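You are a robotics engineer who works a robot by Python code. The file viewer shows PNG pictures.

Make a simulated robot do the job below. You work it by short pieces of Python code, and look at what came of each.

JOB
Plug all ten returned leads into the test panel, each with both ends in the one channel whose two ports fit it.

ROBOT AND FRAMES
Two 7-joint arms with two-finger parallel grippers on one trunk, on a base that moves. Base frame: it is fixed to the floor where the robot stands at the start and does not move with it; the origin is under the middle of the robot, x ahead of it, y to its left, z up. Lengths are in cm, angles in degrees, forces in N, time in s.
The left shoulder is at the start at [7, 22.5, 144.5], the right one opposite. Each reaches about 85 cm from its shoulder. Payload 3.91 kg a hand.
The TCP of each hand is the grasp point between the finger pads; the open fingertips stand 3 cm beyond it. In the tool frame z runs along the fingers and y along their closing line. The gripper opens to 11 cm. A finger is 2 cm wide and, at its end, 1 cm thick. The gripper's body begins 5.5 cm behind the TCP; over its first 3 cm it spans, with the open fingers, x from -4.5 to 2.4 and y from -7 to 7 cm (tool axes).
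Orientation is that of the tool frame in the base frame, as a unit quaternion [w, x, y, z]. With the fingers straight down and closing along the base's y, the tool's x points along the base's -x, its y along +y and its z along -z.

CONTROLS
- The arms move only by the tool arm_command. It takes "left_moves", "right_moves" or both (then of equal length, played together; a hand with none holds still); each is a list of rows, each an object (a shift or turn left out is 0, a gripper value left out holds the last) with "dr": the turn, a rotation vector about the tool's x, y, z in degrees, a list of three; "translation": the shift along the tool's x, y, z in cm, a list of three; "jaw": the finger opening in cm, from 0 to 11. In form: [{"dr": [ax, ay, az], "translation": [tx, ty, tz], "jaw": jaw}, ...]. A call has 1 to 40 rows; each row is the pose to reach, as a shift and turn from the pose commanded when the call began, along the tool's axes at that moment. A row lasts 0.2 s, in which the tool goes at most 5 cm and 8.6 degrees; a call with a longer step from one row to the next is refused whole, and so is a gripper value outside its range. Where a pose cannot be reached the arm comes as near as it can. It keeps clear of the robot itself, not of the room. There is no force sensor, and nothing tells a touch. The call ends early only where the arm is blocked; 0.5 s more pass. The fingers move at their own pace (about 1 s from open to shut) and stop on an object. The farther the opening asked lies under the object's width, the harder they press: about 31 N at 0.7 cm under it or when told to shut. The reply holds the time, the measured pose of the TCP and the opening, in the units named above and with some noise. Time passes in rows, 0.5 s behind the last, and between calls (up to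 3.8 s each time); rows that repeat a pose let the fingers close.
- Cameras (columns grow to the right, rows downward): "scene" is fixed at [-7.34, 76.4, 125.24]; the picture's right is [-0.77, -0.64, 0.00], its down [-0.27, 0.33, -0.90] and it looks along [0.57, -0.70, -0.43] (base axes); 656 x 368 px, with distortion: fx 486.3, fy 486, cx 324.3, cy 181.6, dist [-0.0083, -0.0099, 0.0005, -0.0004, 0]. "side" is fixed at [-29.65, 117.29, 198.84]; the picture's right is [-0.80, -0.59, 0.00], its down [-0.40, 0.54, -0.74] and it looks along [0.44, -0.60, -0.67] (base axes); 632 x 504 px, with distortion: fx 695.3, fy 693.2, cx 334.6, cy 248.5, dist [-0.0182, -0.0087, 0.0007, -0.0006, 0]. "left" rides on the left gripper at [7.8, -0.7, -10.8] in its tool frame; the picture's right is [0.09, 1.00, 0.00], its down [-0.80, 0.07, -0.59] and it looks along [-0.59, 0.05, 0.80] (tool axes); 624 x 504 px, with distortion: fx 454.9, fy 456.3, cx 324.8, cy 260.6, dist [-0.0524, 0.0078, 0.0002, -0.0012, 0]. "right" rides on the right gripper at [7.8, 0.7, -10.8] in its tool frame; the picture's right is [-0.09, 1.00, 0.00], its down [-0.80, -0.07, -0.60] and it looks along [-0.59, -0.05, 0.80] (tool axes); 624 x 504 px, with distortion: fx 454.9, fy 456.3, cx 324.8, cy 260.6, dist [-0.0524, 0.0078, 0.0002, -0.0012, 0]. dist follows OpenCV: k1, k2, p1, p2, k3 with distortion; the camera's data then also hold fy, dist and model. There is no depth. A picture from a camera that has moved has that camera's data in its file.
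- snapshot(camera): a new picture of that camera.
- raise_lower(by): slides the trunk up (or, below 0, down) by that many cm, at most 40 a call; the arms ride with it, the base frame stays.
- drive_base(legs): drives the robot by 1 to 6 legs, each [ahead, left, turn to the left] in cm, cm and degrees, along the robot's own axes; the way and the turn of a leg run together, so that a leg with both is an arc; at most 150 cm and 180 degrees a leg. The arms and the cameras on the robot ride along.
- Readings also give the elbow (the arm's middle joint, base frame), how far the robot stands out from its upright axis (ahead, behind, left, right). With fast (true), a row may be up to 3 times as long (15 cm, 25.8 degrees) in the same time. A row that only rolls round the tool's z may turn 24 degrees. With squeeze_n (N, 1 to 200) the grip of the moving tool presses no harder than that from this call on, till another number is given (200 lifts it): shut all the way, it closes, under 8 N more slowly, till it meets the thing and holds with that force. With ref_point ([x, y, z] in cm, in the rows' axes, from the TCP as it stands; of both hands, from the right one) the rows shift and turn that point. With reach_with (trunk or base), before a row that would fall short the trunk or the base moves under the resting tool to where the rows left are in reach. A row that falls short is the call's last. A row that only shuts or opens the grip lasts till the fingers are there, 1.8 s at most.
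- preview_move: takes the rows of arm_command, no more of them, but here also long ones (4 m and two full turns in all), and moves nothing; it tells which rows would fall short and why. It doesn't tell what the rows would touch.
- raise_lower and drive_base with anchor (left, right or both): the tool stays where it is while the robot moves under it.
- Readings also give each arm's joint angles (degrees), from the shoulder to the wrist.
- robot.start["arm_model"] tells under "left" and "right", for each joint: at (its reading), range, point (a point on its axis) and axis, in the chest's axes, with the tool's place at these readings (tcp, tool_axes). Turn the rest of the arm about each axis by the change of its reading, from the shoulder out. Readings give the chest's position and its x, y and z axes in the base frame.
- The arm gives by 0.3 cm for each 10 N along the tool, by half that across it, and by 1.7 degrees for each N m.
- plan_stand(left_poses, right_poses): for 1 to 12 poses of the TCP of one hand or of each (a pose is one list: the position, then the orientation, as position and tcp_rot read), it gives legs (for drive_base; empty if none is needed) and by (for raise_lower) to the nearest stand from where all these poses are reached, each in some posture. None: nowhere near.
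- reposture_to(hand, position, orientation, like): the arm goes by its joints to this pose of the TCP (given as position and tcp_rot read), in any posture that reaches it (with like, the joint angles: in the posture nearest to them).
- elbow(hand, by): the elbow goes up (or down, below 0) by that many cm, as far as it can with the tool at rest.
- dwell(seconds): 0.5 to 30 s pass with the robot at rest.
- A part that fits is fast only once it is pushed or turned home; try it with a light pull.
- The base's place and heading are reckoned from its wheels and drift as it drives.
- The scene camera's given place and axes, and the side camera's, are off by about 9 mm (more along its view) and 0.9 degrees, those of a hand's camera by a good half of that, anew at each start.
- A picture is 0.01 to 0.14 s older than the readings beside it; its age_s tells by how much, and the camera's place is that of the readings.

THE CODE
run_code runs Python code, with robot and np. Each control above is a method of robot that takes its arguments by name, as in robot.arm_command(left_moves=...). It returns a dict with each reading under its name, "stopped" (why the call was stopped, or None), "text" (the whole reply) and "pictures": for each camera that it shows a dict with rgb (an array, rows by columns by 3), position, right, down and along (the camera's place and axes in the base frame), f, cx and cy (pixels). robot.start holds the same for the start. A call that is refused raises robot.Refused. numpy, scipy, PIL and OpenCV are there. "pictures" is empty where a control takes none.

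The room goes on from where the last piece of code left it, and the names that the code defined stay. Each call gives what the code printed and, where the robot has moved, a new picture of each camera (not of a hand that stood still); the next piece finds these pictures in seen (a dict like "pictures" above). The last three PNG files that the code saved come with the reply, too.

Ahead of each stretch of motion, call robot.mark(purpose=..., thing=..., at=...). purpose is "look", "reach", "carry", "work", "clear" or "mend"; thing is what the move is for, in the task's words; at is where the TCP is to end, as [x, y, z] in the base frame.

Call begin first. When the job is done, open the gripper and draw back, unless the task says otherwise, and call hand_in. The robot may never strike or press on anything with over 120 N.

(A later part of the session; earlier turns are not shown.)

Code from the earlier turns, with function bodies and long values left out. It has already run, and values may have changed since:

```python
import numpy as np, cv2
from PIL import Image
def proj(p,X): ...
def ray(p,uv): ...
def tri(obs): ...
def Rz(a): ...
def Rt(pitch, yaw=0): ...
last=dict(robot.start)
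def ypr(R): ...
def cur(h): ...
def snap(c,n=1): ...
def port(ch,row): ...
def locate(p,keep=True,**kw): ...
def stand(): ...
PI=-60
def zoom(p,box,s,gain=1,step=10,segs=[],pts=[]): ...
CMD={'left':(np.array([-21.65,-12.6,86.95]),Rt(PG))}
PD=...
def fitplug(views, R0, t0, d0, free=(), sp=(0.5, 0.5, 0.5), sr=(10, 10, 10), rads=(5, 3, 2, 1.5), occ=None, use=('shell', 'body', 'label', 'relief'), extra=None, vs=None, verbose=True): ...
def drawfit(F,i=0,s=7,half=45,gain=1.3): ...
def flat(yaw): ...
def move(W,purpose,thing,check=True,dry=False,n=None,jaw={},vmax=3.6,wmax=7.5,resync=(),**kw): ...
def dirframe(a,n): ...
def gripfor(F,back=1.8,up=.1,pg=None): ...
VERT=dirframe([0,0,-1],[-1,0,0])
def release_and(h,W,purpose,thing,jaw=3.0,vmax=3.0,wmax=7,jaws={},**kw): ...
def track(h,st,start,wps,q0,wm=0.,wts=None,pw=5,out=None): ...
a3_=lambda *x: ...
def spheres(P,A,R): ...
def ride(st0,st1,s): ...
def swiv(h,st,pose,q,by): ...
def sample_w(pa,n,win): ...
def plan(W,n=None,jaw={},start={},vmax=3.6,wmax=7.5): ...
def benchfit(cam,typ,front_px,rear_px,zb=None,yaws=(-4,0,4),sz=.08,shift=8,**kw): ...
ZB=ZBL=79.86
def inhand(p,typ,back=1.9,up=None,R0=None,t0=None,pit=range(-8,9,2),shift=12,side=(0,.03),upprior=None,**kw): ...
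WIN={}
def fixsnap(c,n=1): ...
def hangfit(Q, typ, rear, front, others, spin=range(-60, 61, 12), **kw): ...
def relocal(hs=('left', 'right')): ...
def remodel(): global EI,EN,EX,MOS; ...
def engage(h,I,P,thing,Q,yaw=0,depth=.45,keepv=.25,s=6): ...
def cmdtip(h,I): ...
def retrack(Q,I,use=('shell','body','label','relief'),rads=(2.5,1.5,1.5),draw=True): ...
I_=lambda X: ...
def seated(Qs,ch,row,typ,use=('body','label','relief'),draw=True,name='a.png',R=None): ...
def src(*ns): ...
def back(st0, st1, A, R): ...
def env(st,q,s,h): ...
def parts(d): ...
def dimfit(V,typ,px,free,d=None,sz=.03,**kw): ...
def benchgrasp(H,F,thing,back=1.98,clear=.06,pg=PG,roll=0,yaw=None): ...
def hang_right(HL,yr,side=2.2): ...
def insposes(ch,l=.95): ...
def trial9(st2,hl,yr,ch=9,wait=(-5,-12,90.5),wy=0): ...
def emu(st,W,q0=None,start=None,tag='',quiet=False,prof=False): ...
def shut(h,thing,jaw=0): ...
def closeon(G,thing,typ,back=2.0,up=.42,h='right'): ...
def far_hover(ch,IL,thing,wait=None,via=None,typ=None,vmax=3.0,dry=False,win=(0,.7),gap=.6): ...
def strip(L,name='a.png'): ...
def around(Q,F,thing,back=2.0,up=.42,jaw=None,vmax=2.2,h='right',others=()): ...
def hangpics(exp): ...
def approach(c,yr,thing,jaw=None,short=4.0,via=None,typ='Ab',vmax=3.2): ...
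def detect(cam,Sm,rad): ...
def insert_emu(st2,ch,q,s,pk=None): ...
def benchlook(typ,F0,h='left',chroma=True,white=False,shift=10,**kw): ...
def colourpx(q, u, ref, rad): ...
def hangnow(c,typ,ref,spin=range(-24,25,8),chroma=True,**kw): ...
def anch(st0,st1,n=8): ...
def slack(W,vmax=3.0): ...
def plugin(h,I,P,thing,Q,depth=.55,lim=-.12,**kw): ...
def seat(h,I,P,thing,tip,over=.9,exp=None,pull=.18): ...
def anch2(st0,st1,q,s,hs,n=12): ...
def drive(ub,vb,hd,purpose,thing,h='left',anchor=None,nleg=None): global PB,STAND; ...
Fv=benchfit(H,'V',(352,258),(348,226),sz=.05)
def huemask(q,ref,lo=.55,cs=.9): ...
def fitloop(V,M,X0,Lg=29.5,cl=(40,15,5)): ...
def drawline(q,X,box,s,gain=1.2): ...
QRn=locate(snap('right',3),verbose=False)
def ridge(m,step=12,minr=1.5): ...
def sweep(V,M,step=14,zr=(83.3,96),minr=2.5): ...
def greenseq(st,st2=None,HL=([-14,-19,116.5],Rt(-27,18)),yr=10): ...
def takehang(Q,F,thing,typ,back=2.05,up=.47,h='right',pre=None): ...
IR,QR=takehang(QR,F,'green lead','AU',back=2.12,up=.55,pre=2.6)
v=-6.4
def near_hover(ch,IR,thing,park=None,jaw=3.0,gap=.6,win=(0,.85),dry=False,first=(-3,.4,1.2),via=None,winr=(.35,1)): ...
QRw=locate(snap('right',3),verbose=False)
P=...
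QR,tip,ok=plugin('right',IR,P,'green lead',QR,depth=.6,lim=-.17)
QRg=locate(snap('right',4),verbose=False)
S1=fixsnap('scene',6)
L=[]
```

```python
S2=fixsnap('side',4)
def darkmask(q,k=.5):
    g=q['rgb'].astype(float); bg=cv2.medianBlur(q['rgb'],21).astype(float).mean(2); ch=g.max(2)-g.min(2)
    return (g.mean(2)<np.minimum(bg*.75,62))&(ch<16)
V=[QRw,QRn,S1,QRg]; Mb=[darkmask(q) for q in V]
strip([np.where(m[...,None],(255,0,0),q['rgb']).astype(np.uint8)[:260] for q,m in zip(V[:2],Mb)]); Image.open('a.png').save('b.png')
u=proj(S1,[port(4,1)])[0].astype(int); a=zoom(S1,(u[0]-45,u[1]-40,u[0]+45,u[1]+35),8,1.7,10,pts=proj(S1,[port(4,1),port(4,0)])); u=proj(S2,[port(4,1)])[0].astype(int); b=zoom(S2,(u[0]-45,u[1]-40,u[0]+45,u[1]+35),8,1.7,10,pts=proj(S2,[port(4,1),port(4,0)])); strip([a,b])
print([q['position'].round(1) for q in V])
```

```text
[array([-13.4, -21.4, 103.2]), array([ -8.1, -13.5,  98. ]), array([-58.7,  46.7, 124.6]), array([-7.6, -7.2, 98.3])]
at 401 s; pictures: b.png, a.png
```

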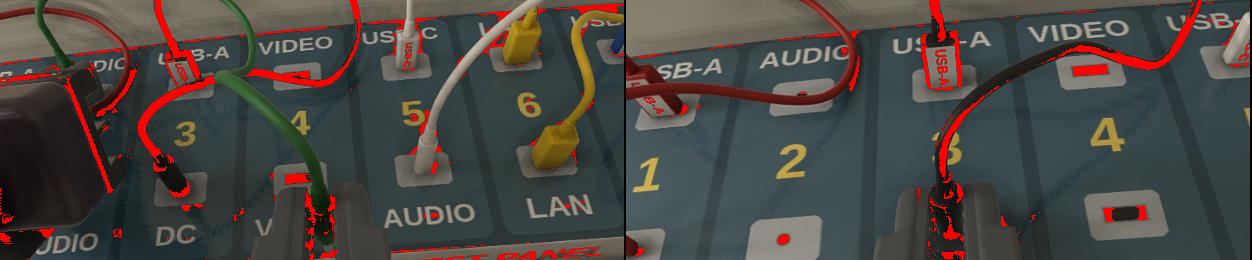

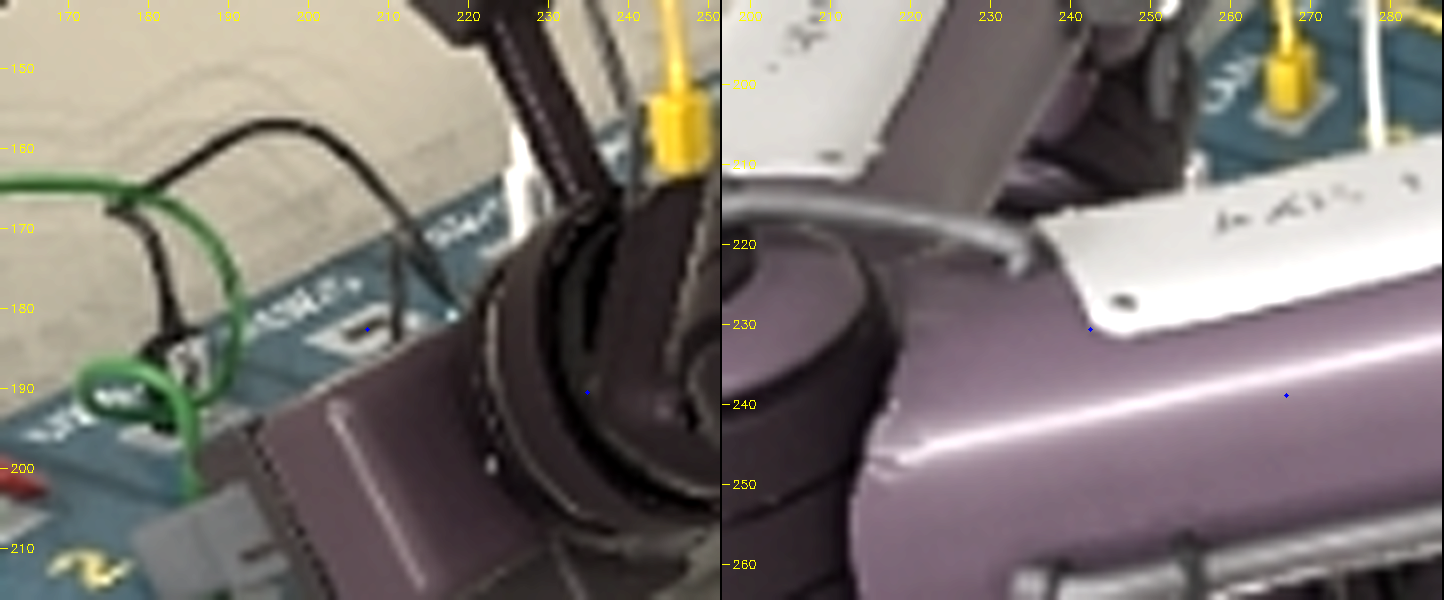

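```python
st=stand(); b0=CMD['right'][0]; print(np.round(st,1),CMD['left'][0],Fv['t'])
Av=np.array([-16.85,-69.2,79.92]); yv=-2
def purple(SK,RA=([-19,-42.5,92],Rt(PI,14)),HL=([-22,-73,116.5],Rt(-34,-28)),S4=(-59,-9,-23,132.5),yr=0,LP=None):
    W={'right':[(b0+[-3,0,1.5],Rt(PI)),([-11,-22,91],Rt(PI,5)),RA]}
    if LP: W['left']=[LP]
    WIN.clear(); q,s=emu(st,W,tag='back')
    q,s=anch2(st,SK,q,s,('right',)); print('  left after drive',s['left'][0].round(1),ypr(s['left'][1]).round())
    a=s['left'][0]; q,s=emu(SK,{'left':[((a+Av)/2+[0,0,3],Rt(8,(ypr(s['left'][1])[0]+yv)/2)),(Av+[.5,0,3.3],Rt(30,yv)),(Av,Rt(30,yv))]},q,s,'grasp')
    h=np.array(HL[0],float); yh=ypr(HL[1])[0]
    q,s=emu(SK,{'left':[(Av+[0,0,5],Rt(28,yv)),(np.r_[(Av+(h-Av)*.4)[:2],100],Rt(3,yv+(yh-yv)*.25)),(np.r_[(Av+(h-Av)*.8)[:2],110.5],Rt(-18,yv+(yh-yv)*.65)),HL]},q,s,'lift')
    q,s=anch2(SK,S4,q,s,('right',)); a=s['left'][0]; yl=ypr(s['left'][1])[0]; print('  left after drive',a.round(1),ypr(s['left'][1]).round(),'plug',(a+Rz(yl)@[5.5,1,-28.3]).round(1))
    hv,G=hang_right(s['left'],yl-13); q,s=emu(S4,{'right':[hv,G]},q,s,'take')
    return insert_emu(S4,4,q,s,pk=[([0,-17,94.5],Rt(-45,-4)),([-9,-3,98],Rt(-15,0))])
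purple((-59,-46,-59,132.5)); print(); purple((-59,-46,-54,132.5)); print(); purple((-59,-42,-56,132.5));
```

```text
[-58.4  -5.  -21.1 132.4] [-7.   9.5 97.5] [-18.889 -69.137  80.401]
back | r err 0.0 m 16 v>-63.6 u<0.2 q[28, 73, -75, 108, 9, -4, -120] elb[-66, -57, 123] | apart 7.8 at 0.10
  drive L v>-71.5 u<0.9 | R err 0.0 m 17 v>-78.0 q[25, -6, -105, 87, 16, -37, -150] | apart 9.9
  left after drive [ -9.5 -66.1  97.6] [-38. -15.   0.]
grasp | l err 0.0 m 13 v>-75.5 u<0.7 q[71, 46, -112, 73, -54, 27, -5] elb[-8, -48, 125] | apart 15.5 at 1.00
lift | l err 0.1 m  0 v>-77.3 u<0.4 q[141, 27, -118, 136, -80, 4, 41] elb[-17, -50, 153] | apart 15.6 at 0.00
  drive L v>-71.6 u<-9.8 | R err 0.0 m 22 v>-78.4 q[38, 68, -87, 110, 11, -10, -121] | apart 11.2
  left after drive [-13.2  -9.1 116.5] [  8. -34.  -0.] plug [-7.9 -7.3 88.2]
take | r err 0.0 m 10 v>-67.3 u<-9.2 q[30, -8, -100, 70, 53, -53, -142] elb[-46, -33, 107] | apart 10.9 at 1.00
  far 4 | l err 0.0 m  4 v>-26.8 u<7.6 q[78, 2, -142, 64, -44, -50, 7] elb[-17, -2, 125] | r err 0.0 m 17 v>-59.3 u<-5.0 q[37, 33, -80, 91, 14, -35, -123] elb[-53, -52, 112] | apart 3.3 at 1.00
  near | l err 0.0 m  6 v>-25.3 u<7.2 q[105, 55, -122, 122, -69, -17, -3] elb[-18, 24, 137] | r err 0.0 m 27 v>-59.0 u<0.4 q[37, 4, -86, 63, 22, -35, -126] elb[-45, -40, 109] | apart 3.0 at 0.00

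back | r err 0.0 m 16 v>-63.6 u<0.2 q[28, 73, -75, 108, 9, -4, -120] elb[-66, -57, 123] | apart 7.8 at 0.10
  drive L v>-66.9 u<0.9 | R err 0.0 m 20 v>-79.2 q[25, -3, -104, 89, 20, -39, -151] | apart 10.0
  left after drive [ -7.9 -61.7  97.6] [-33. -15.   0.]
grasp | l err 0.0 m 13 v>-75.5 u<0.7 q[71, 37, -112, 67, -57, 28, -7] elb[-10, -47, 124] | apart 14.1 at 0.00
lift | l err 0.0 m  1 v>-77.3 u<-0.2 q[138, 22, -115, 132, -79, 3, 38] elb[-18, -48, 153] | apart 15.1 at 0.00
  drive L v>-71.8 u<-10.5 | R err 0.0 m 25 v>-79.6 q[38, 68, -88, 110, 11, -10, -121] | apart 10.9
  left after drive [-13.4 -13.1 116.5] [  3. -34.   0.] plug [ -7.9 -11.8  88.2]
take | r err 0.0 m  6 v>-67.3 u<-8.9 q[30, -4, -99, 72, 57, -54, -144] elb[-47, -34, 107] | apart 10.9 at 1.00
  far 4 | l err 0.0 m  4 v>-26.9 u<7.6 q[78, 2, -142, 64, -44, -50, 7] elb[-17, -2, 125] | r err 0.0 m 20 v>-59.1 u<-5.0 q[36, 33, -79, 91, 14, -35, -124] elb[-53, -52, 112] | apart 3.3 at 1.00
  near | l err 0.0 m  6 v>-25.3 u<7.2 q[105, 55, -122, 122, -69, -17, -3] elb[-18, 24, 137] | r err 0.0 m 27 v>-58.8 u<0.4 q[36, 4, -86, 63, 22, -34, -126] elb[-45, -40, 108] | apart 3.0 at 0.00

back | r err 0.0 m 16 v>-63.6 u<0.2 q[28, 73, -75, 108, 9, -4, -120] elb[-66, -57, 123] | apart 7.8 at 0.10
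  drive L v>-64.8 u<0.9 | R err 0.0 m 23 v>-77.2 q[27, 1, -101, 92, 14, -36, -149] | apart 9.7
  left after drive [ -8.5 -59.5  97.6] [-35. -15.   0.]
grasp | l err 0.0 m 13 v>-75.5 u<0.7 q[71, 33, -111, 60, -58, 31, -7] elb[-11, -47, 123] | apart 12.4 at 0.00
lift | l err 0.0 m  1 v>-77.3 u<-0.2 q[135, 20, -117, 125, -79, 3, 35] elb[-18, -47, 153] | apart 14.8 at 0.00
  drive L v>-72.1 u<-10.4 | R err 0.0 m 27 v>-77.5 q[36, 68, -85, 110, 11, -10, -121] | apart 11.9
  left after drive [-11.1 -14.8 116.5] [  5. -34.   0.] plug [ -5.7 -13.4  88.2]
take | r err 0.0 m 12 v>-67.2 u<-6.8 q[30, -1, -94, 73, 49, -51, -142] elb[-47, -36, 107] | apart 10.9 at 1.00
  far 4 | l err 0.0 m  3 v>-27.1 u<7.6 q[78, 2, -142, 64, -44, -50, 8] elb[-17, -2, 125] | r err 0.0 m 23 v>-58.8 u<-5.0 q[35, 33, -77, 91, 13, -34, -125] elb[-53, -52, 111] | apart 2.8 at 0.35
  near | l err 0.0 m  6 v>-25.3 u<7.2 q[106, 55, -122, 122, -69, -17, -3] elb[-18, 24, 137] | r err 0.0 m 27 v>-58.5 u<0.4 q[35, 4, -84, 63, 22, -34, -128] elb[-46, -39, 108] | apart 3.0 at 0.00
at 401 s; pictures: none, as the robot has not moved
```

```python
RA=(np.array([-19,-42.5,92]),Rt(PI,14))
release_and('right',{'right':[(b0+[-3,0,1.5],Rt(PI)),([-11,-22,91],Rt(PI,5)),RA]},'clear','green lead',jaw=2.6,vmax=3.4,jaws={})
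QA=locate(snap('right',3),verbose=False); S1=fixsnap('scene',4); QA1=QA; S1a=S1
SK2=(-59,-42,-56,132.5); anch2(stand(),SK2,{h:last[h+'_joint angles'] for h in('left','right')},CMD,('right',))
drive(*SK2[:3],'reach','purple lead',anchor='right')
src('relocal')
```

```text
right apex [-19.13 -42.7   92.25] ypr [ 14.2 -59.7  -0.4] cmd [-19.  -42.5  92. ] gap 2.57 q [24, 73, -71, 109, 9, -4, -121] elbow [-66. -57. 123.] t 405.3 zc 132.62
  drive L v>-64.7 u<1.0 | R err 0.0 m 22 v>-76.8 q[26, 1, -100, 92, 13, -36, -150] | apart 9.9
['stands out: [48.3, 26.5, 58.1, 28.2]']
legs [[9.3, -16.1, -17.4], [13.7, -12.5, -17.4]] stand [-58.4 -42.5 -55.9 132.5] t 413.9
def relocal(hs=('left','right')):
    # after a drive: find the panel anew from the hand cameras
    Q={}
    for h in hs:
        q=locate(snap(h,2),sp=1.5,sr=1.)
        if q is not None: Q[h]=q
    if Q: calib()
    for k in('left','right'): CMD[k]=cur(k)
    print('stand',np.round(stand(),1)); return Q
at 414 s; pictures: scene, right, left, side
```

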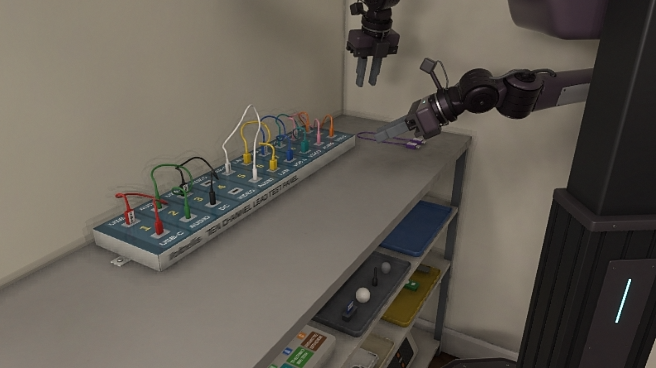

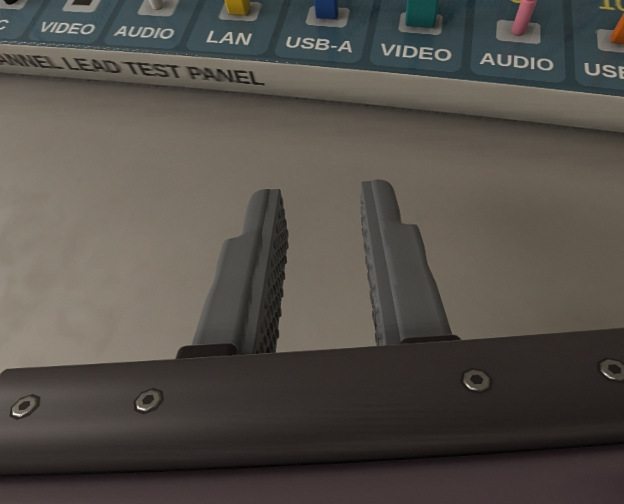

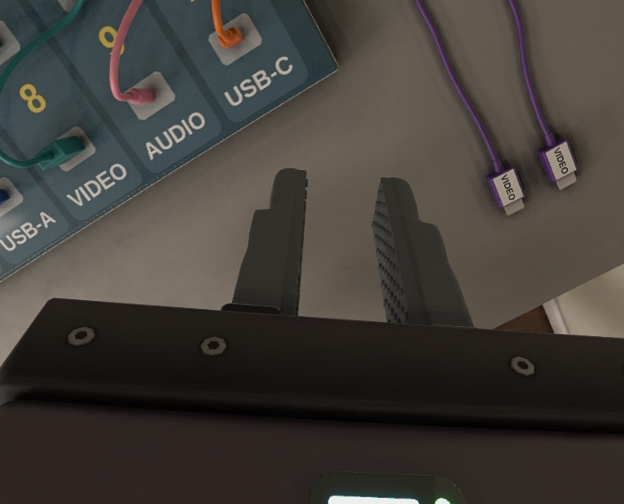

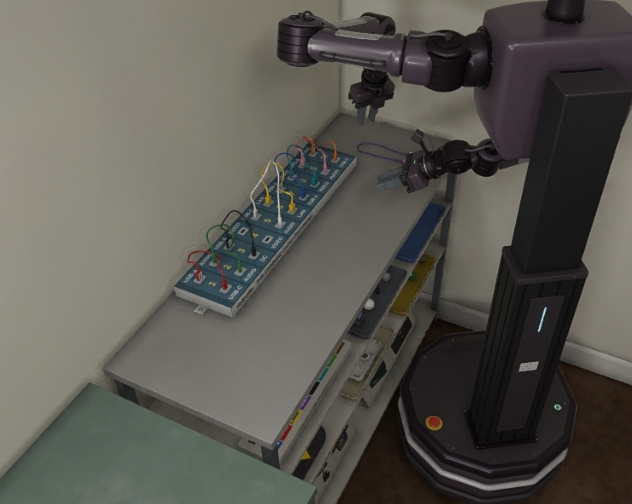

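```python
Qs=relocal(); Qp=Qs['left']; Qp['chroma']=False
Fp=benchfit(Qp,'V',np.array([513,203.]),np.array([501,169.]),sz=.06,shift=10); Fp2=benchfit(Qp,'V',np.array([565,177.]),np.array([555,143.]),sz=.06,shift=10)
Image.fromarray(np.hstack([drawfit(Fp,0,7,40,1.8),drawfit(Fp2,0,7,40,1.8)])).save('a.png')
S1=fixsnap('scene',5); S2=fixsnap('side',5); S1b,S2b=S1,S2
u=proj(S1,[port(4,1)])[0].astype(int); a=zoom(S1,(u[0]-45,u[1]-40,u[0]+45,u[1]+35),8,1.7,10,pts=proj(S1,[port(4,1),port(4,0)])); u=proj(S2,[port(4,1)])[0].astype(int); b=zoom(S2,(u[0]-45,u[1]-40,u[0]+45,u[1]+35),8,1.7,10,pts=proj(S2,[port(4,1),port(4,0)])); Image.fromarray(np.hstack([a,b])).save('b.png')
```

```text
pnp left n 47+0/47 rms 0.11 dx [ 0.13  0.    0.04 -0.18  0.02  0.26] sd [0.47 1.5  0.31]
pnp right n 171+0/171 rms 0.16 dx [-0.15  0.45 -0.16  0.03 -0.48  0.34] sd [0.13 0.04 0.16]
HE L [-0.   -0.55 -0.51  0.2  -0.1  -0.25] R [ 0.13  0.03  0.09 -0.28 -0.01  0.26] finger [0.952 0.078] dz 0.12 stand [ 0.25 -0.6  -0.19] cost 125.7/604
stand [-58.6 -42.2 -55.6 132.5]
fit n 128 chi 0.47 dx [-0.01 -0.    0.03  1.24  0.09  1.47] sd [0.03 0.02 0.06 0.68 0.53 0.35] {}
plug front [-18.96 -69.79  80.42] bench 79.89 ypr [-1.6 -0.1 -1.2]
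fit n 136 chi 0.67 dx [-0.02  0.    0.03  1.04 -0.03 -0.19] sd [0.03 0.03 0.06 0.61 0.5  0.38] {}
plug front [-19.09 -73.98  80.42] bench 79.89 ypr [ 0.3  0.  -1. ]
at 414 s; pictures: a.png, b.png
```

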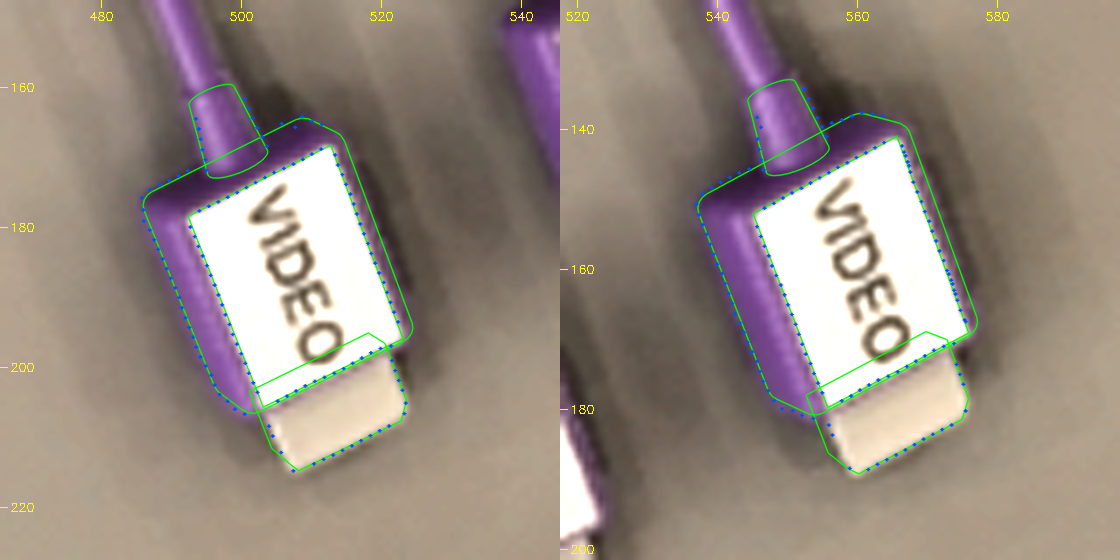

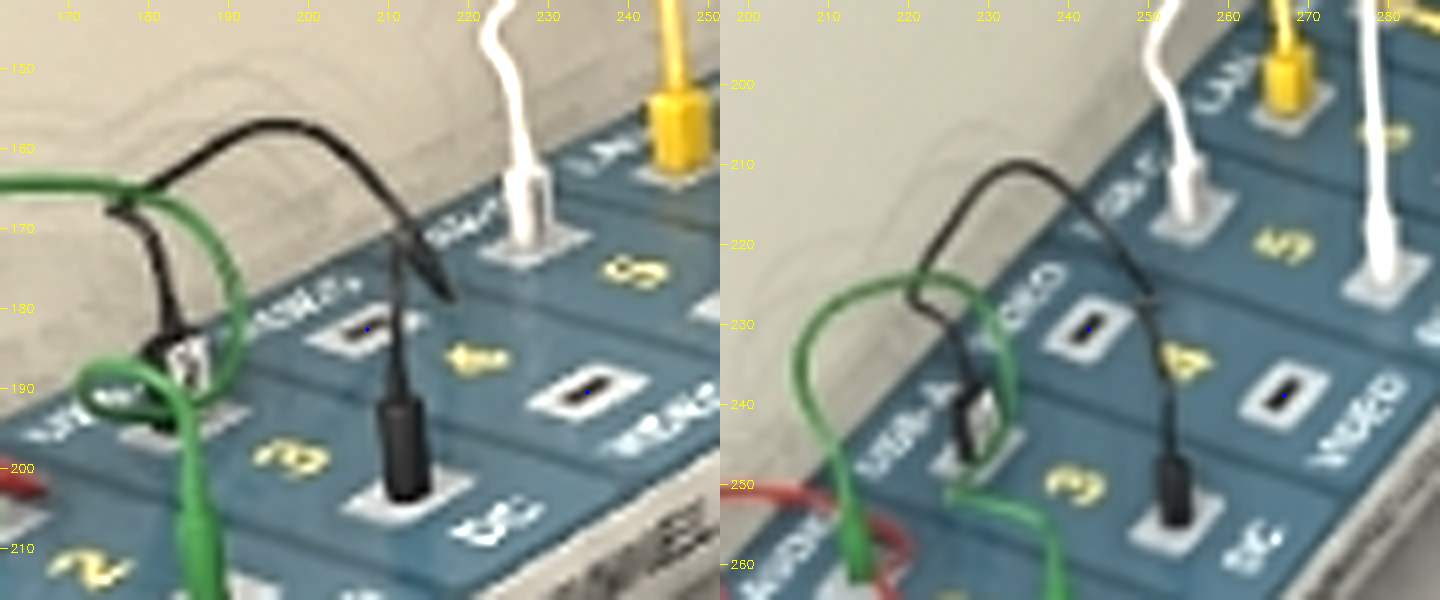

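```python
a=Fp['R'][:,0]; yv=np.degrees(np.arctan2(-a[1],-a[0])); Av=Fp['t']-a*2.1; Av[2]=ZBL+.06; a0,R0=CMD['left']; hvp=Av+[.5,0,3.3]
W={'left':[((a0+hvp)/2+[-1,-1,1],Rt(9,(ypr(R0)[0]+yv)/2)),(hvp,Rt(30,yv))]}
emu(stand(),W); move(W,'reach','purple lead',vmax=3.2,jaw={'left':3.3})
H,F=benchlook('V',dict(t=Fp['t'],R=flat(yv)),chroma=False)
```

```text
| l err 0.0 m 13 v>-76.0 u<0.7 q[74, 35, -110, 64, -61, 30, -5] elb[-10, -46, 125] | apart 13.4 at 0.00
left apex [-16.31 -69.99  83.2 ] ypr [-1.8 29.9 -0.2] cmd [-16.37 -69.85  83.22] gap 3.33 q [74, 36, -108, 66, -62, 28, -6] elbow [ -9. -46. 124.] t 416.7 zc 132.59
fit n 146 chi 0.58 dx [-0.08 -0.01  0.03 -0.45  0.59  0.11] sd [0.05 0.01 0.04 0.45 0.2  0.37] {}
plug front [-18.97 -69.38  80.42] bench 79.89 ypr [-1.5 -0.6  0.5]
at 417 s; pictures: scene, left, side, a.png
```

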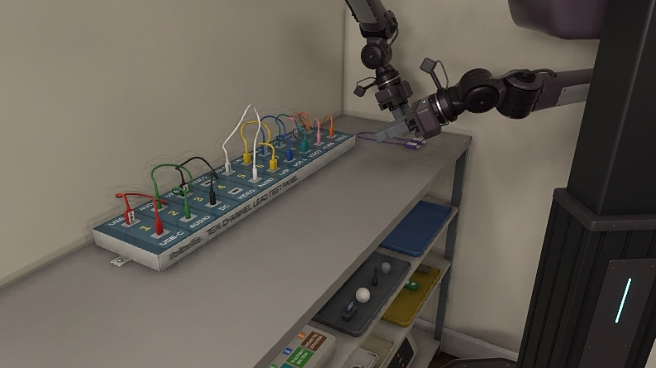

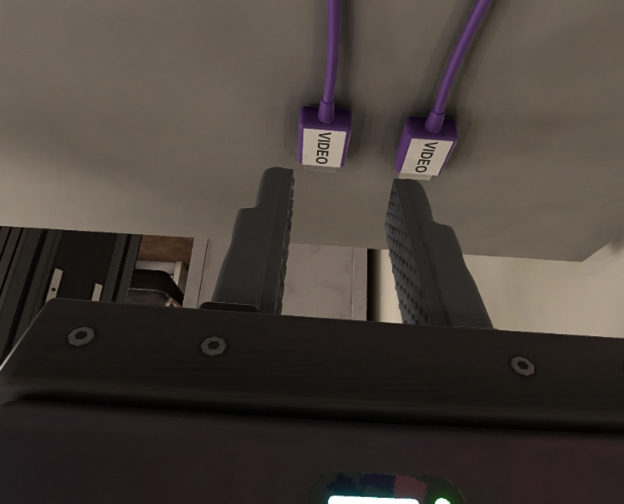

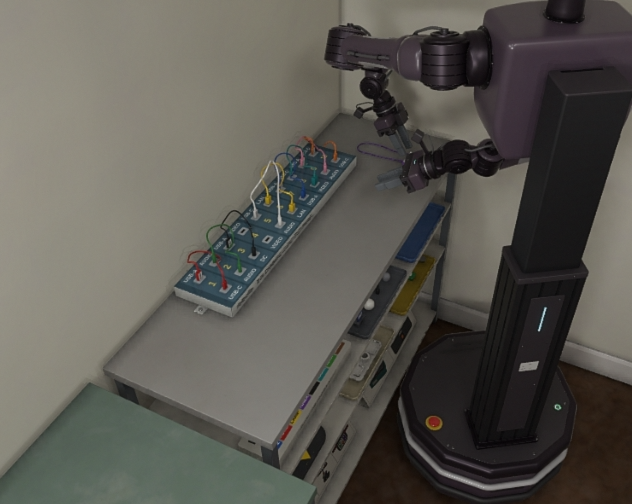

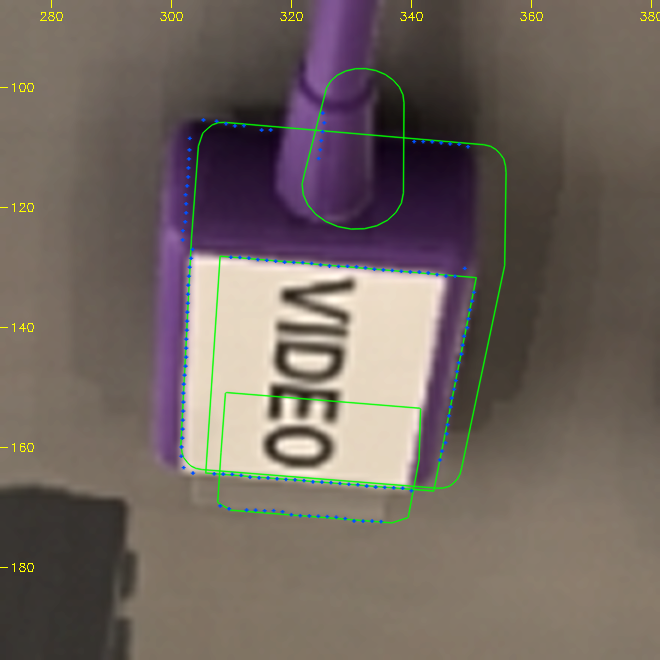

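```python
H,F=benchlook('V',dict(t=F['t']+[0,.2,0],R=flat(yv)),chroma=False,shift=4)
```

```text
fit n 233 chi 0.48 dx [-0.07  0.02  0.05 -0.38  0.66  0.31] sd [0.04 0.01 0.02 0.35 0.16 0.18] {}
plug front [-18.94 -69.21  80.43] bench 79.91 ypr [-1.3 -0.7  0.4]
at 417 s; pictures: a.png
```

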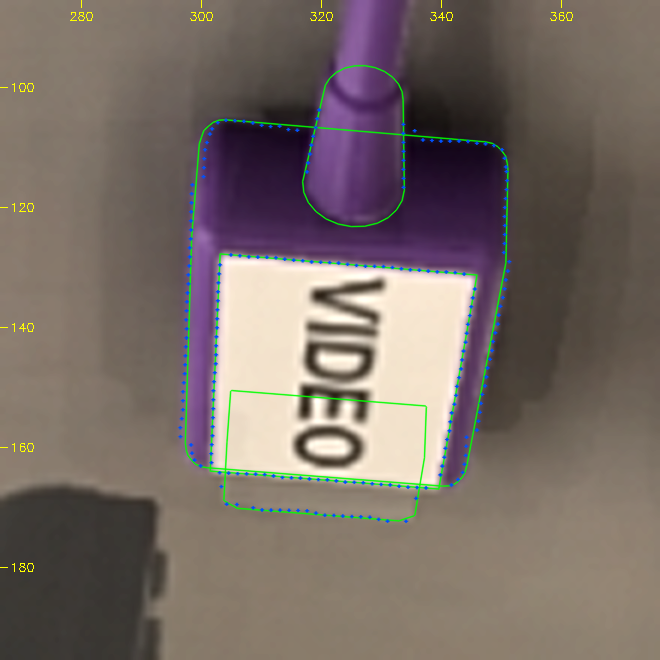

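```python
benchgrasp(H,F,'purple lead',back=2.28,clear=.05)
pL=snap('left',3); IL=inhand(pL,'V',back=2.15,upprior=(.47,.05))
Image.fromarray(drawfit(IL,0,7,45,1.6)).save('a.png')
```

```text
left apex [-16.9  -69.07  80.17] ypr [-1.2 30.4  0.1] cmd [-16.66 -69.26  79.96] gap 1.87 q [71, 35, -110, 63, -58, 29, -5] elbow [-10. -46. 124.] t 418.6 zc 132.81
fit n 160 chi 0.52 dx [ 0.09  0.01 -0.05 -0.22  0.53 -0.7 ] sd [0.04 0.01 0.02 0.3  0.13 0.22] {}
in hand: front/side/up [ 2.207 -0.034  0.352] rot [-0.22  0.53 -0.7 ] tip [ 3.156 -0.046  0.343] coarse 0.130 (0, 0, 0)
at 419 s; pictures: scene, left, side, a.png
```

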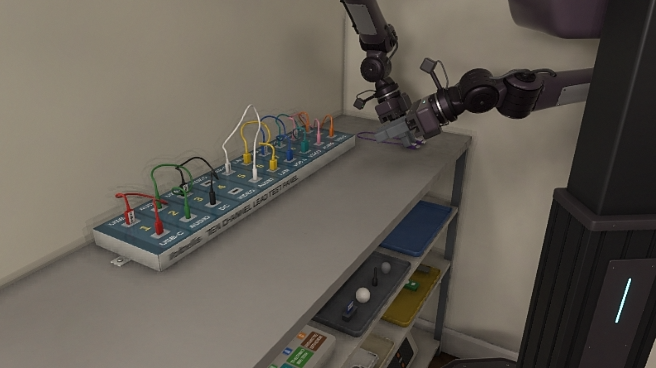

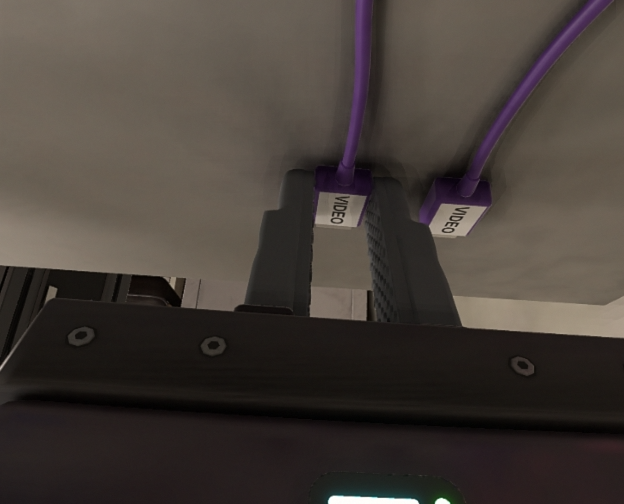

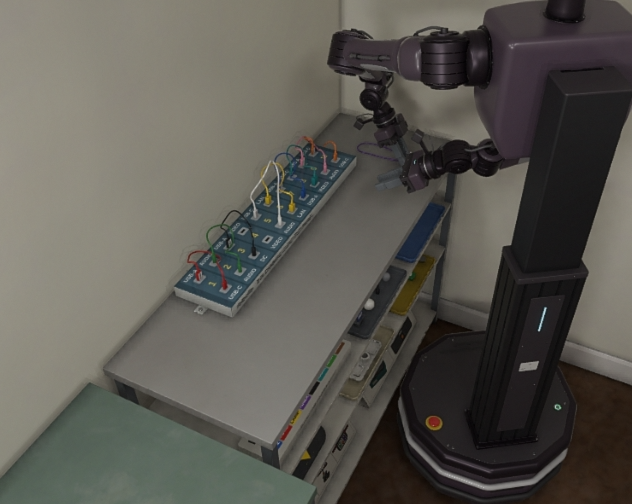

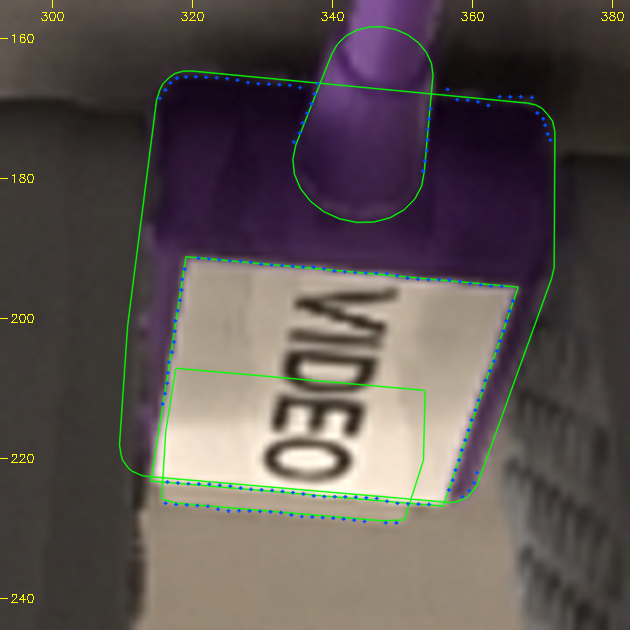

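```python
CMD['left']=cur('left'); A0=CMD['left'][0]; y0=ypr(CMD['left'][1])[0]
HL=(np.array([-22.8,-71.6,116.5]),Rt(-34,-28)); h_=HL[0]; yh=-28
W={'left':[(A0+[0,0,5],Rt(28,y0)),(np.r_[(A0+(h_-A0)*.4)[:2],100],Rt(3,y0+(yh-y0)*.25)),(np.r_[(A0+(h_-A0)*.8)[:2],110.5],Rt(-18,y0+(yh-y0)*.65)),HL]}
q,s=emu(stand(),W); S4=(-59,-9,-23,132.5); q,s=anch2(stand(),S4,q,s,('right',)); a=s['left'][0]; yl=ypr(s['left'][1])[0]; print(a.round(1),yl,(a+Rz(yl)@[5.5,1,-28.3]).round(1))
move(W,'carry','purple lead',vmax=2.2,wmax=6)
print(last['left_finger_gap'])
```

```text
| l err 0.0 m  1 v>-76.2 u<-0.2 q[137, 19, -116, 129, -79, 4, 39] elb[-18, -47, 153] | apart 15.3 at 0.00
  drive L v>-70.7 u<-11.0 | R err 0.0 m 21 v>-76.5 q[31, 68, -79, 110, 9, -10, -122] | apart 10.9
[-13.2 -14.4 116.3] 4.614804881707228 [ -7.8 -13.   88. ]
left apex [-23.05 -71.66 116.42] ypr [-28.1 -34.1   0.1] cmd [-22.8 -71.6 116.5] gap 1.87 q [144, 15, -121, 130, -72, 8, 42] elbow [-21. -47. 156.] t 423.4 zc 132.45
1.87
at 424 s; pictures: scene, left, side
```

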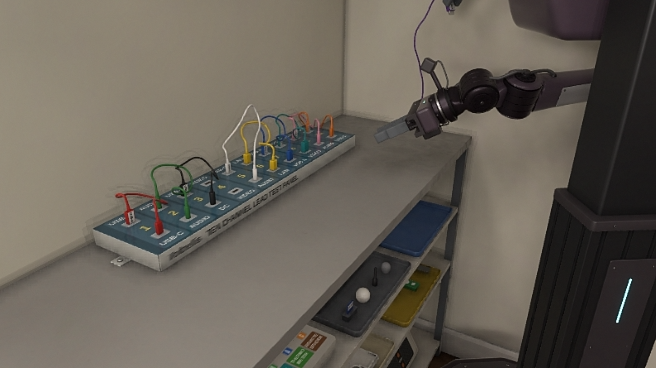

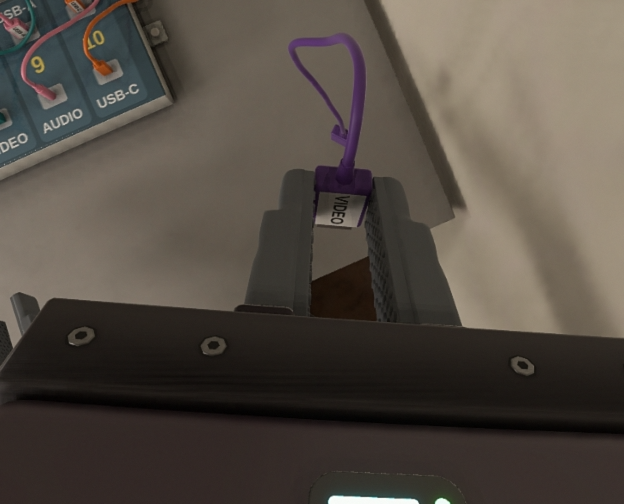

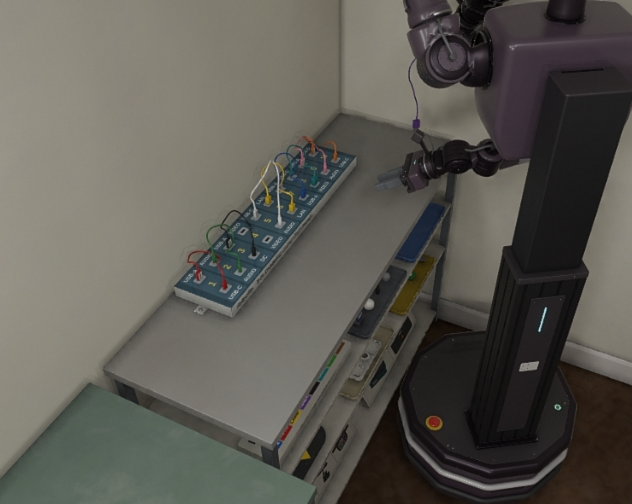

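```python
pL=snap('left',4); IL=inhand(pL,'V',R0=IL['R'],t0=IL['t'],shift=0); Image.fromarray(drawfit(IL,0,7,45,1.5)).save('b.png')
drive(*S4[:3],'carry','purple lead',anchor='right')
```

```text
fit n 159 chi 0.44 dx [ 0.05  0.02 -0.02  0.11 -0.29  0.34] sd [0.04 0.01 0.02 0.29 0.12 0.23] {}
in hand: front/side/up [ 2.254 -0.017  0.335] rot [-0.11  0.24 -0.36] tip [ 3.204 -0.023  0.331] coarse 0.000 None
['stands out: [50.9, 26.5, 36.2, 57.0]']
legs [[-12.2, 11.2, 16.3], [-8.5, 14.2, 16.3]] stand [-58.7  -9.3 -23.5 132.5] t 433.8
at 434 s; pictures: scene, right, left, side, b.png
```

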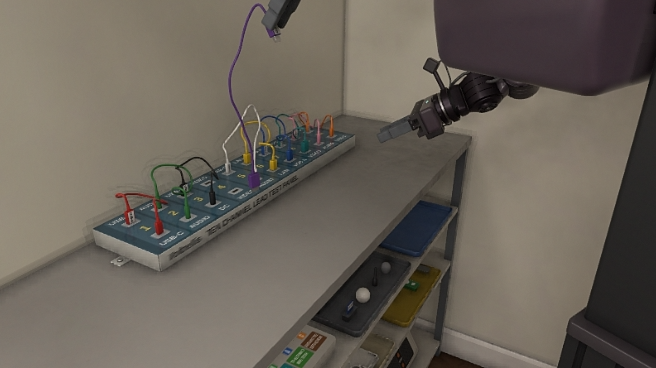

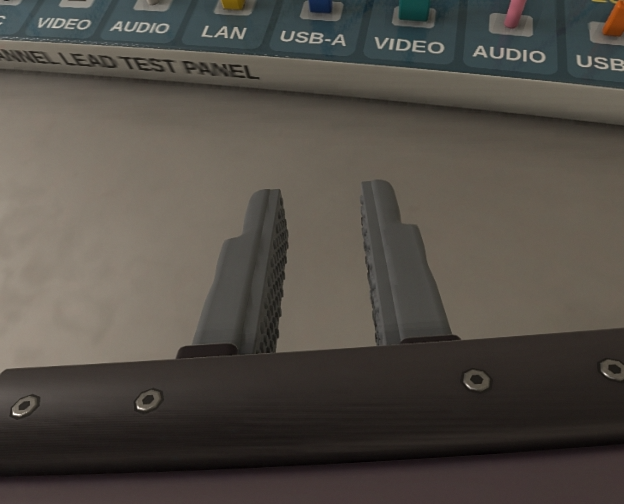

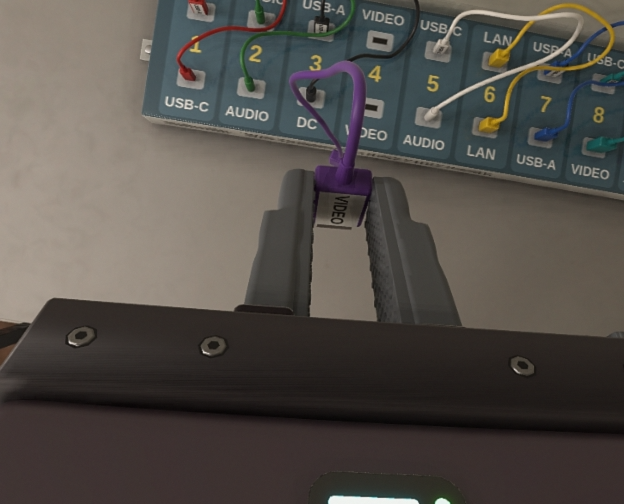

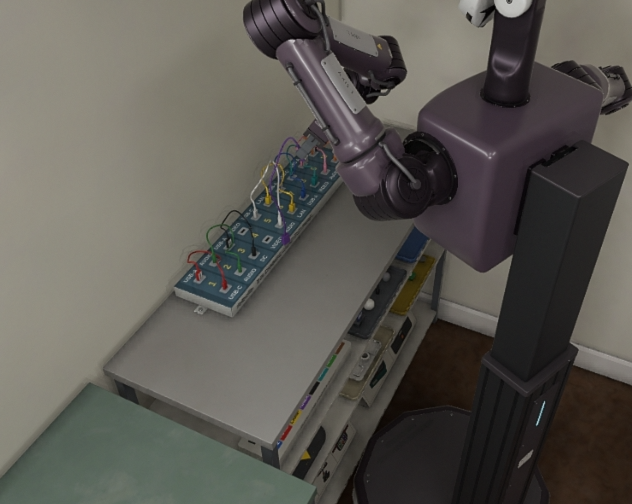

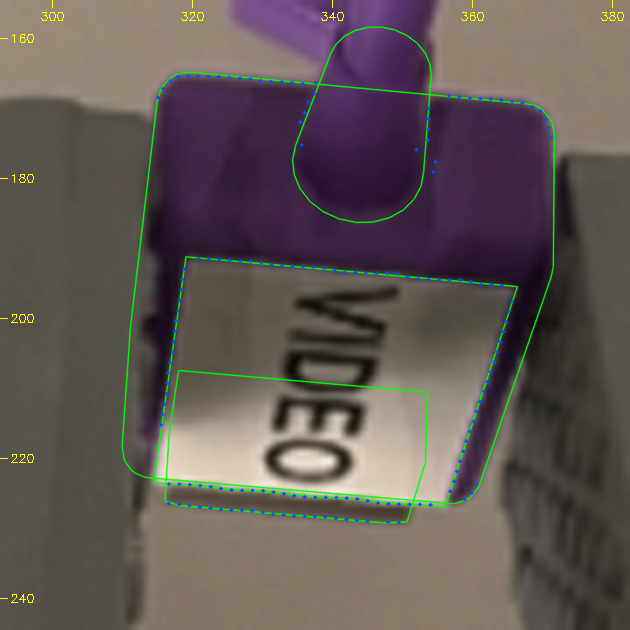

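```python
Qs=relocal(); a=CMD['left'][0]; yl=ypr(CMD['left'][1])[0]; exp=a+Rz(yl)@[5.5,1,-28.3]; print(a,yl,exp)
S1,S2,QL=hangpics(exp); QTop2=QL
Image.fromarray(zoom(QL,(270,0,470,190),5,1.6,20)).save('b.png')
```

```text
pnp left n 380+0/381 rms 0.12 dx [ 0.25 -0.14  0.02 -0.1  -0.01 -0.2 ] sd [0.09 0.05 0.04]
pnp right n 150+0/150 rms 0.16 dx [ 0.12 -0.31 -0.03  0.09 -0.04 -0.01] sd [0.14 0.06 0.18]
HE L [ 0.   -0.55 -0.51  0.19 -0.1  -0.25] R [ 0.13  0.03  0.09 -0.28 -0.01  0.26] finger [0.952 0.079] dz 0.12 stand [-0.04 -0.39 -0.08] cost 129.7/616
stand [-58.5  -9.4 -23.6 132.5]
[-12.627 -15.423 116.319] 3.894120632379079 [ -7.207 -14.052  88.019]
at 434 s; pictures: a.png, b.png
```

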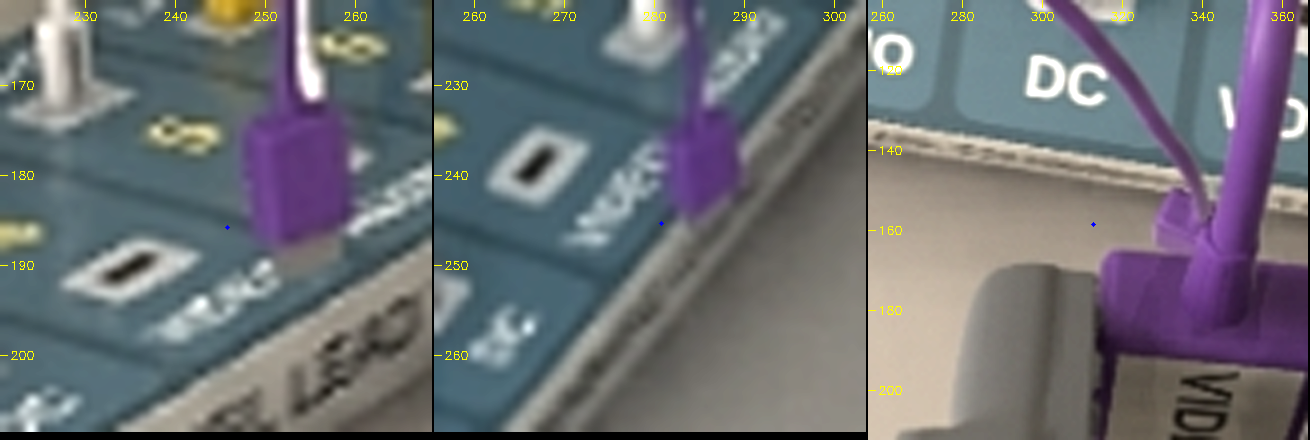

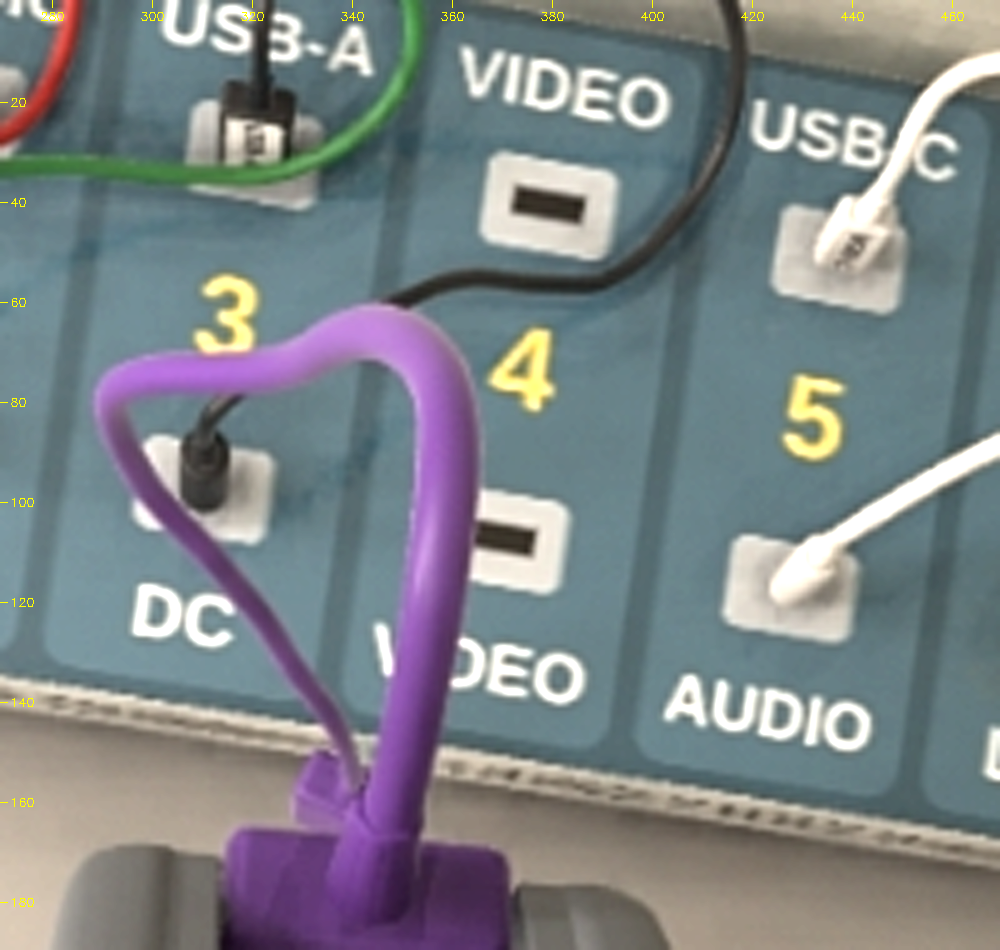

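```python
c,e=tri([(S1,np.array([253.6,179.8])),(S2,np.array([285.3,239.])),(QL,np.array([340.,160.]))]); print(c,e)
S1['chroma']=S2['chroma']=True; QL['chroma']=True; best=None
for yw in range(-40,21,10):
    R0=dirframe([0,-.08,-1],Rz(yw)@[-1,0,0]); Fx=fitplug([S1,S2],R0,c+R0[:,0]*1.25,PD['Vb'],vs=.08,sr=(6,6,6),rads=(2,1.5,1.5),use=('body','relief'),verbose=False); Fx['ts']=Fx.get('ts'); print(yw,ypr(gripfor(Fx)[1]).round(1),Fx['t'].round(2),Fx.get('chi'), np.degrees(np.arctan2(-Fx['R'][1,2],-Fx['R'][0,2])).round(1))
# black loop: near strand traced in the top view, depth from the right hand's earlier view and the fixed cameras
def polydist(u,pl):
    pl=np.array(pl,float); d=np.full(len(u),1e9)
    for a_,b_ in zip(pl[:-1],pl[1:]):
        t=np.clip(((u-a_)@(b_-a_))/((b_-a_)@(b_-a_)),0,1); d=np.minimum(d,np.linalg.norm(u-(a_+t[:,None]*(b_-a_)),axis=1))
    return d
plR=[(141,125),(150,107),(175,92),(213,79),(250,71),(275,76),(300,81),(320,83),(335,76),(350,55),(357,30),(356,0)]
plS=[(211.2,172),(214,175.5),(217.8,178.5),(215,174),(209,165.5),(203,159.5),(196,157),(188,160),(180,165)]
for uv in [(349,60),(358,56),(368,55.5),(378,56),(389,56),(399,50),(408,40),(414,28),(417,14),(416,2)]:
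    r=ray(QTop2,np.array(uv,float))[0]; zs=np.arange(83.3,92,.05); X=QTop2['position']+r*((zs-QTop2['position'][2])/r[2])[:,None]
    d1=polydist(proj(QRw,X),plR)*25/455; d2=polydist(proj(S1b,X),plS)*95/486; k=np.argmin(d1+.5*d2); print(uv,X[k].round(1),d1[k].round(2),d2[k].round(2))
```

```text
[ -6.962 -16.616  88.052] [array([0. , 0.4]), array([-0.1, -0.4]), array([-0.3,  0.3])]
-40 [-30.  -64.3  -9. ] [ -6.97 -16.7   86.9 ] None -37.8
-30 [-19.1 -63.1  -9.8] [ -6.96 -16.71  86.9 ] None -27.6
-20 [-10.3 -62.1  -8.7] [ -6.96 -16.7   86.9 ] None -17.9
-10 [ -4.8 -60.8  -7.1] [ -6.97 -16.68  86.91] None -11.0
0 [  0.  -58.7  -6.6] [ -7.   -16.67  86.93] None -5.7
10 [  2.7 -57.5  -4.8] [ -7.01 -16.68  86.92] None -1.5
20 [  7.2 -56.3  -4.3] [ -7.03 -16.68  86.93] None 3.5
(349, 60) [  2.7 -16.1  87.8] 0.0 0.13
(358, 56) [  3.5 -16.9  87.2] 0.02 0.08
(368, 55.5) [  4.  -17.9  86.6] 0.01 0.04
(378, 56) [  4.6 -19.1  85.6] 0.01 0.05
(389, 56) [  5.2 -20.3  84.5] 0.0 0.21
(399, 50) [  6.4 -21.4  83.6] 0.01 0.03
(408, 40) [  7.6 -22.2  83.6] 0.01 0.02
(414, 28) [  9.  -22.6  83.6] 0.05 0.03
(417, 14) [  9.6 -22.4  85.4] 0.51 0.0
(416, 2) [ 10.7 -22.1  85.5] 0.9 0.57
at 434 s; pictures: none, as the robot has not moved
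```

```python
QR,u=approach(c,-10,'purple lead',short=4.2,typ='Vb',via=[([-16,-26,91.5],Rt(PI,-2))],jaw=3.4)
```

```text
| r err 0.0 m 14 v>-66.8 u<-10.1 q[23, 4, -89, 84, 58, -48, -157] elb[-51, -38, 105] | apart 10.2 at 1.00
right apex [-10.57 -15.84  89.99] ypr [ -9.6 -58.8  -0.3] cmd [-10.66 -15.97  89.9 ] gap 3.35 q [23, 5, -90, 85, 59, -49, -157] elbow [-51. -38. 105.] t 436.5 zc 132.59
[[322.1 108.4]
 [326.7 147.9]]
at 437 s; pictures: scene, right, side, a.png
```

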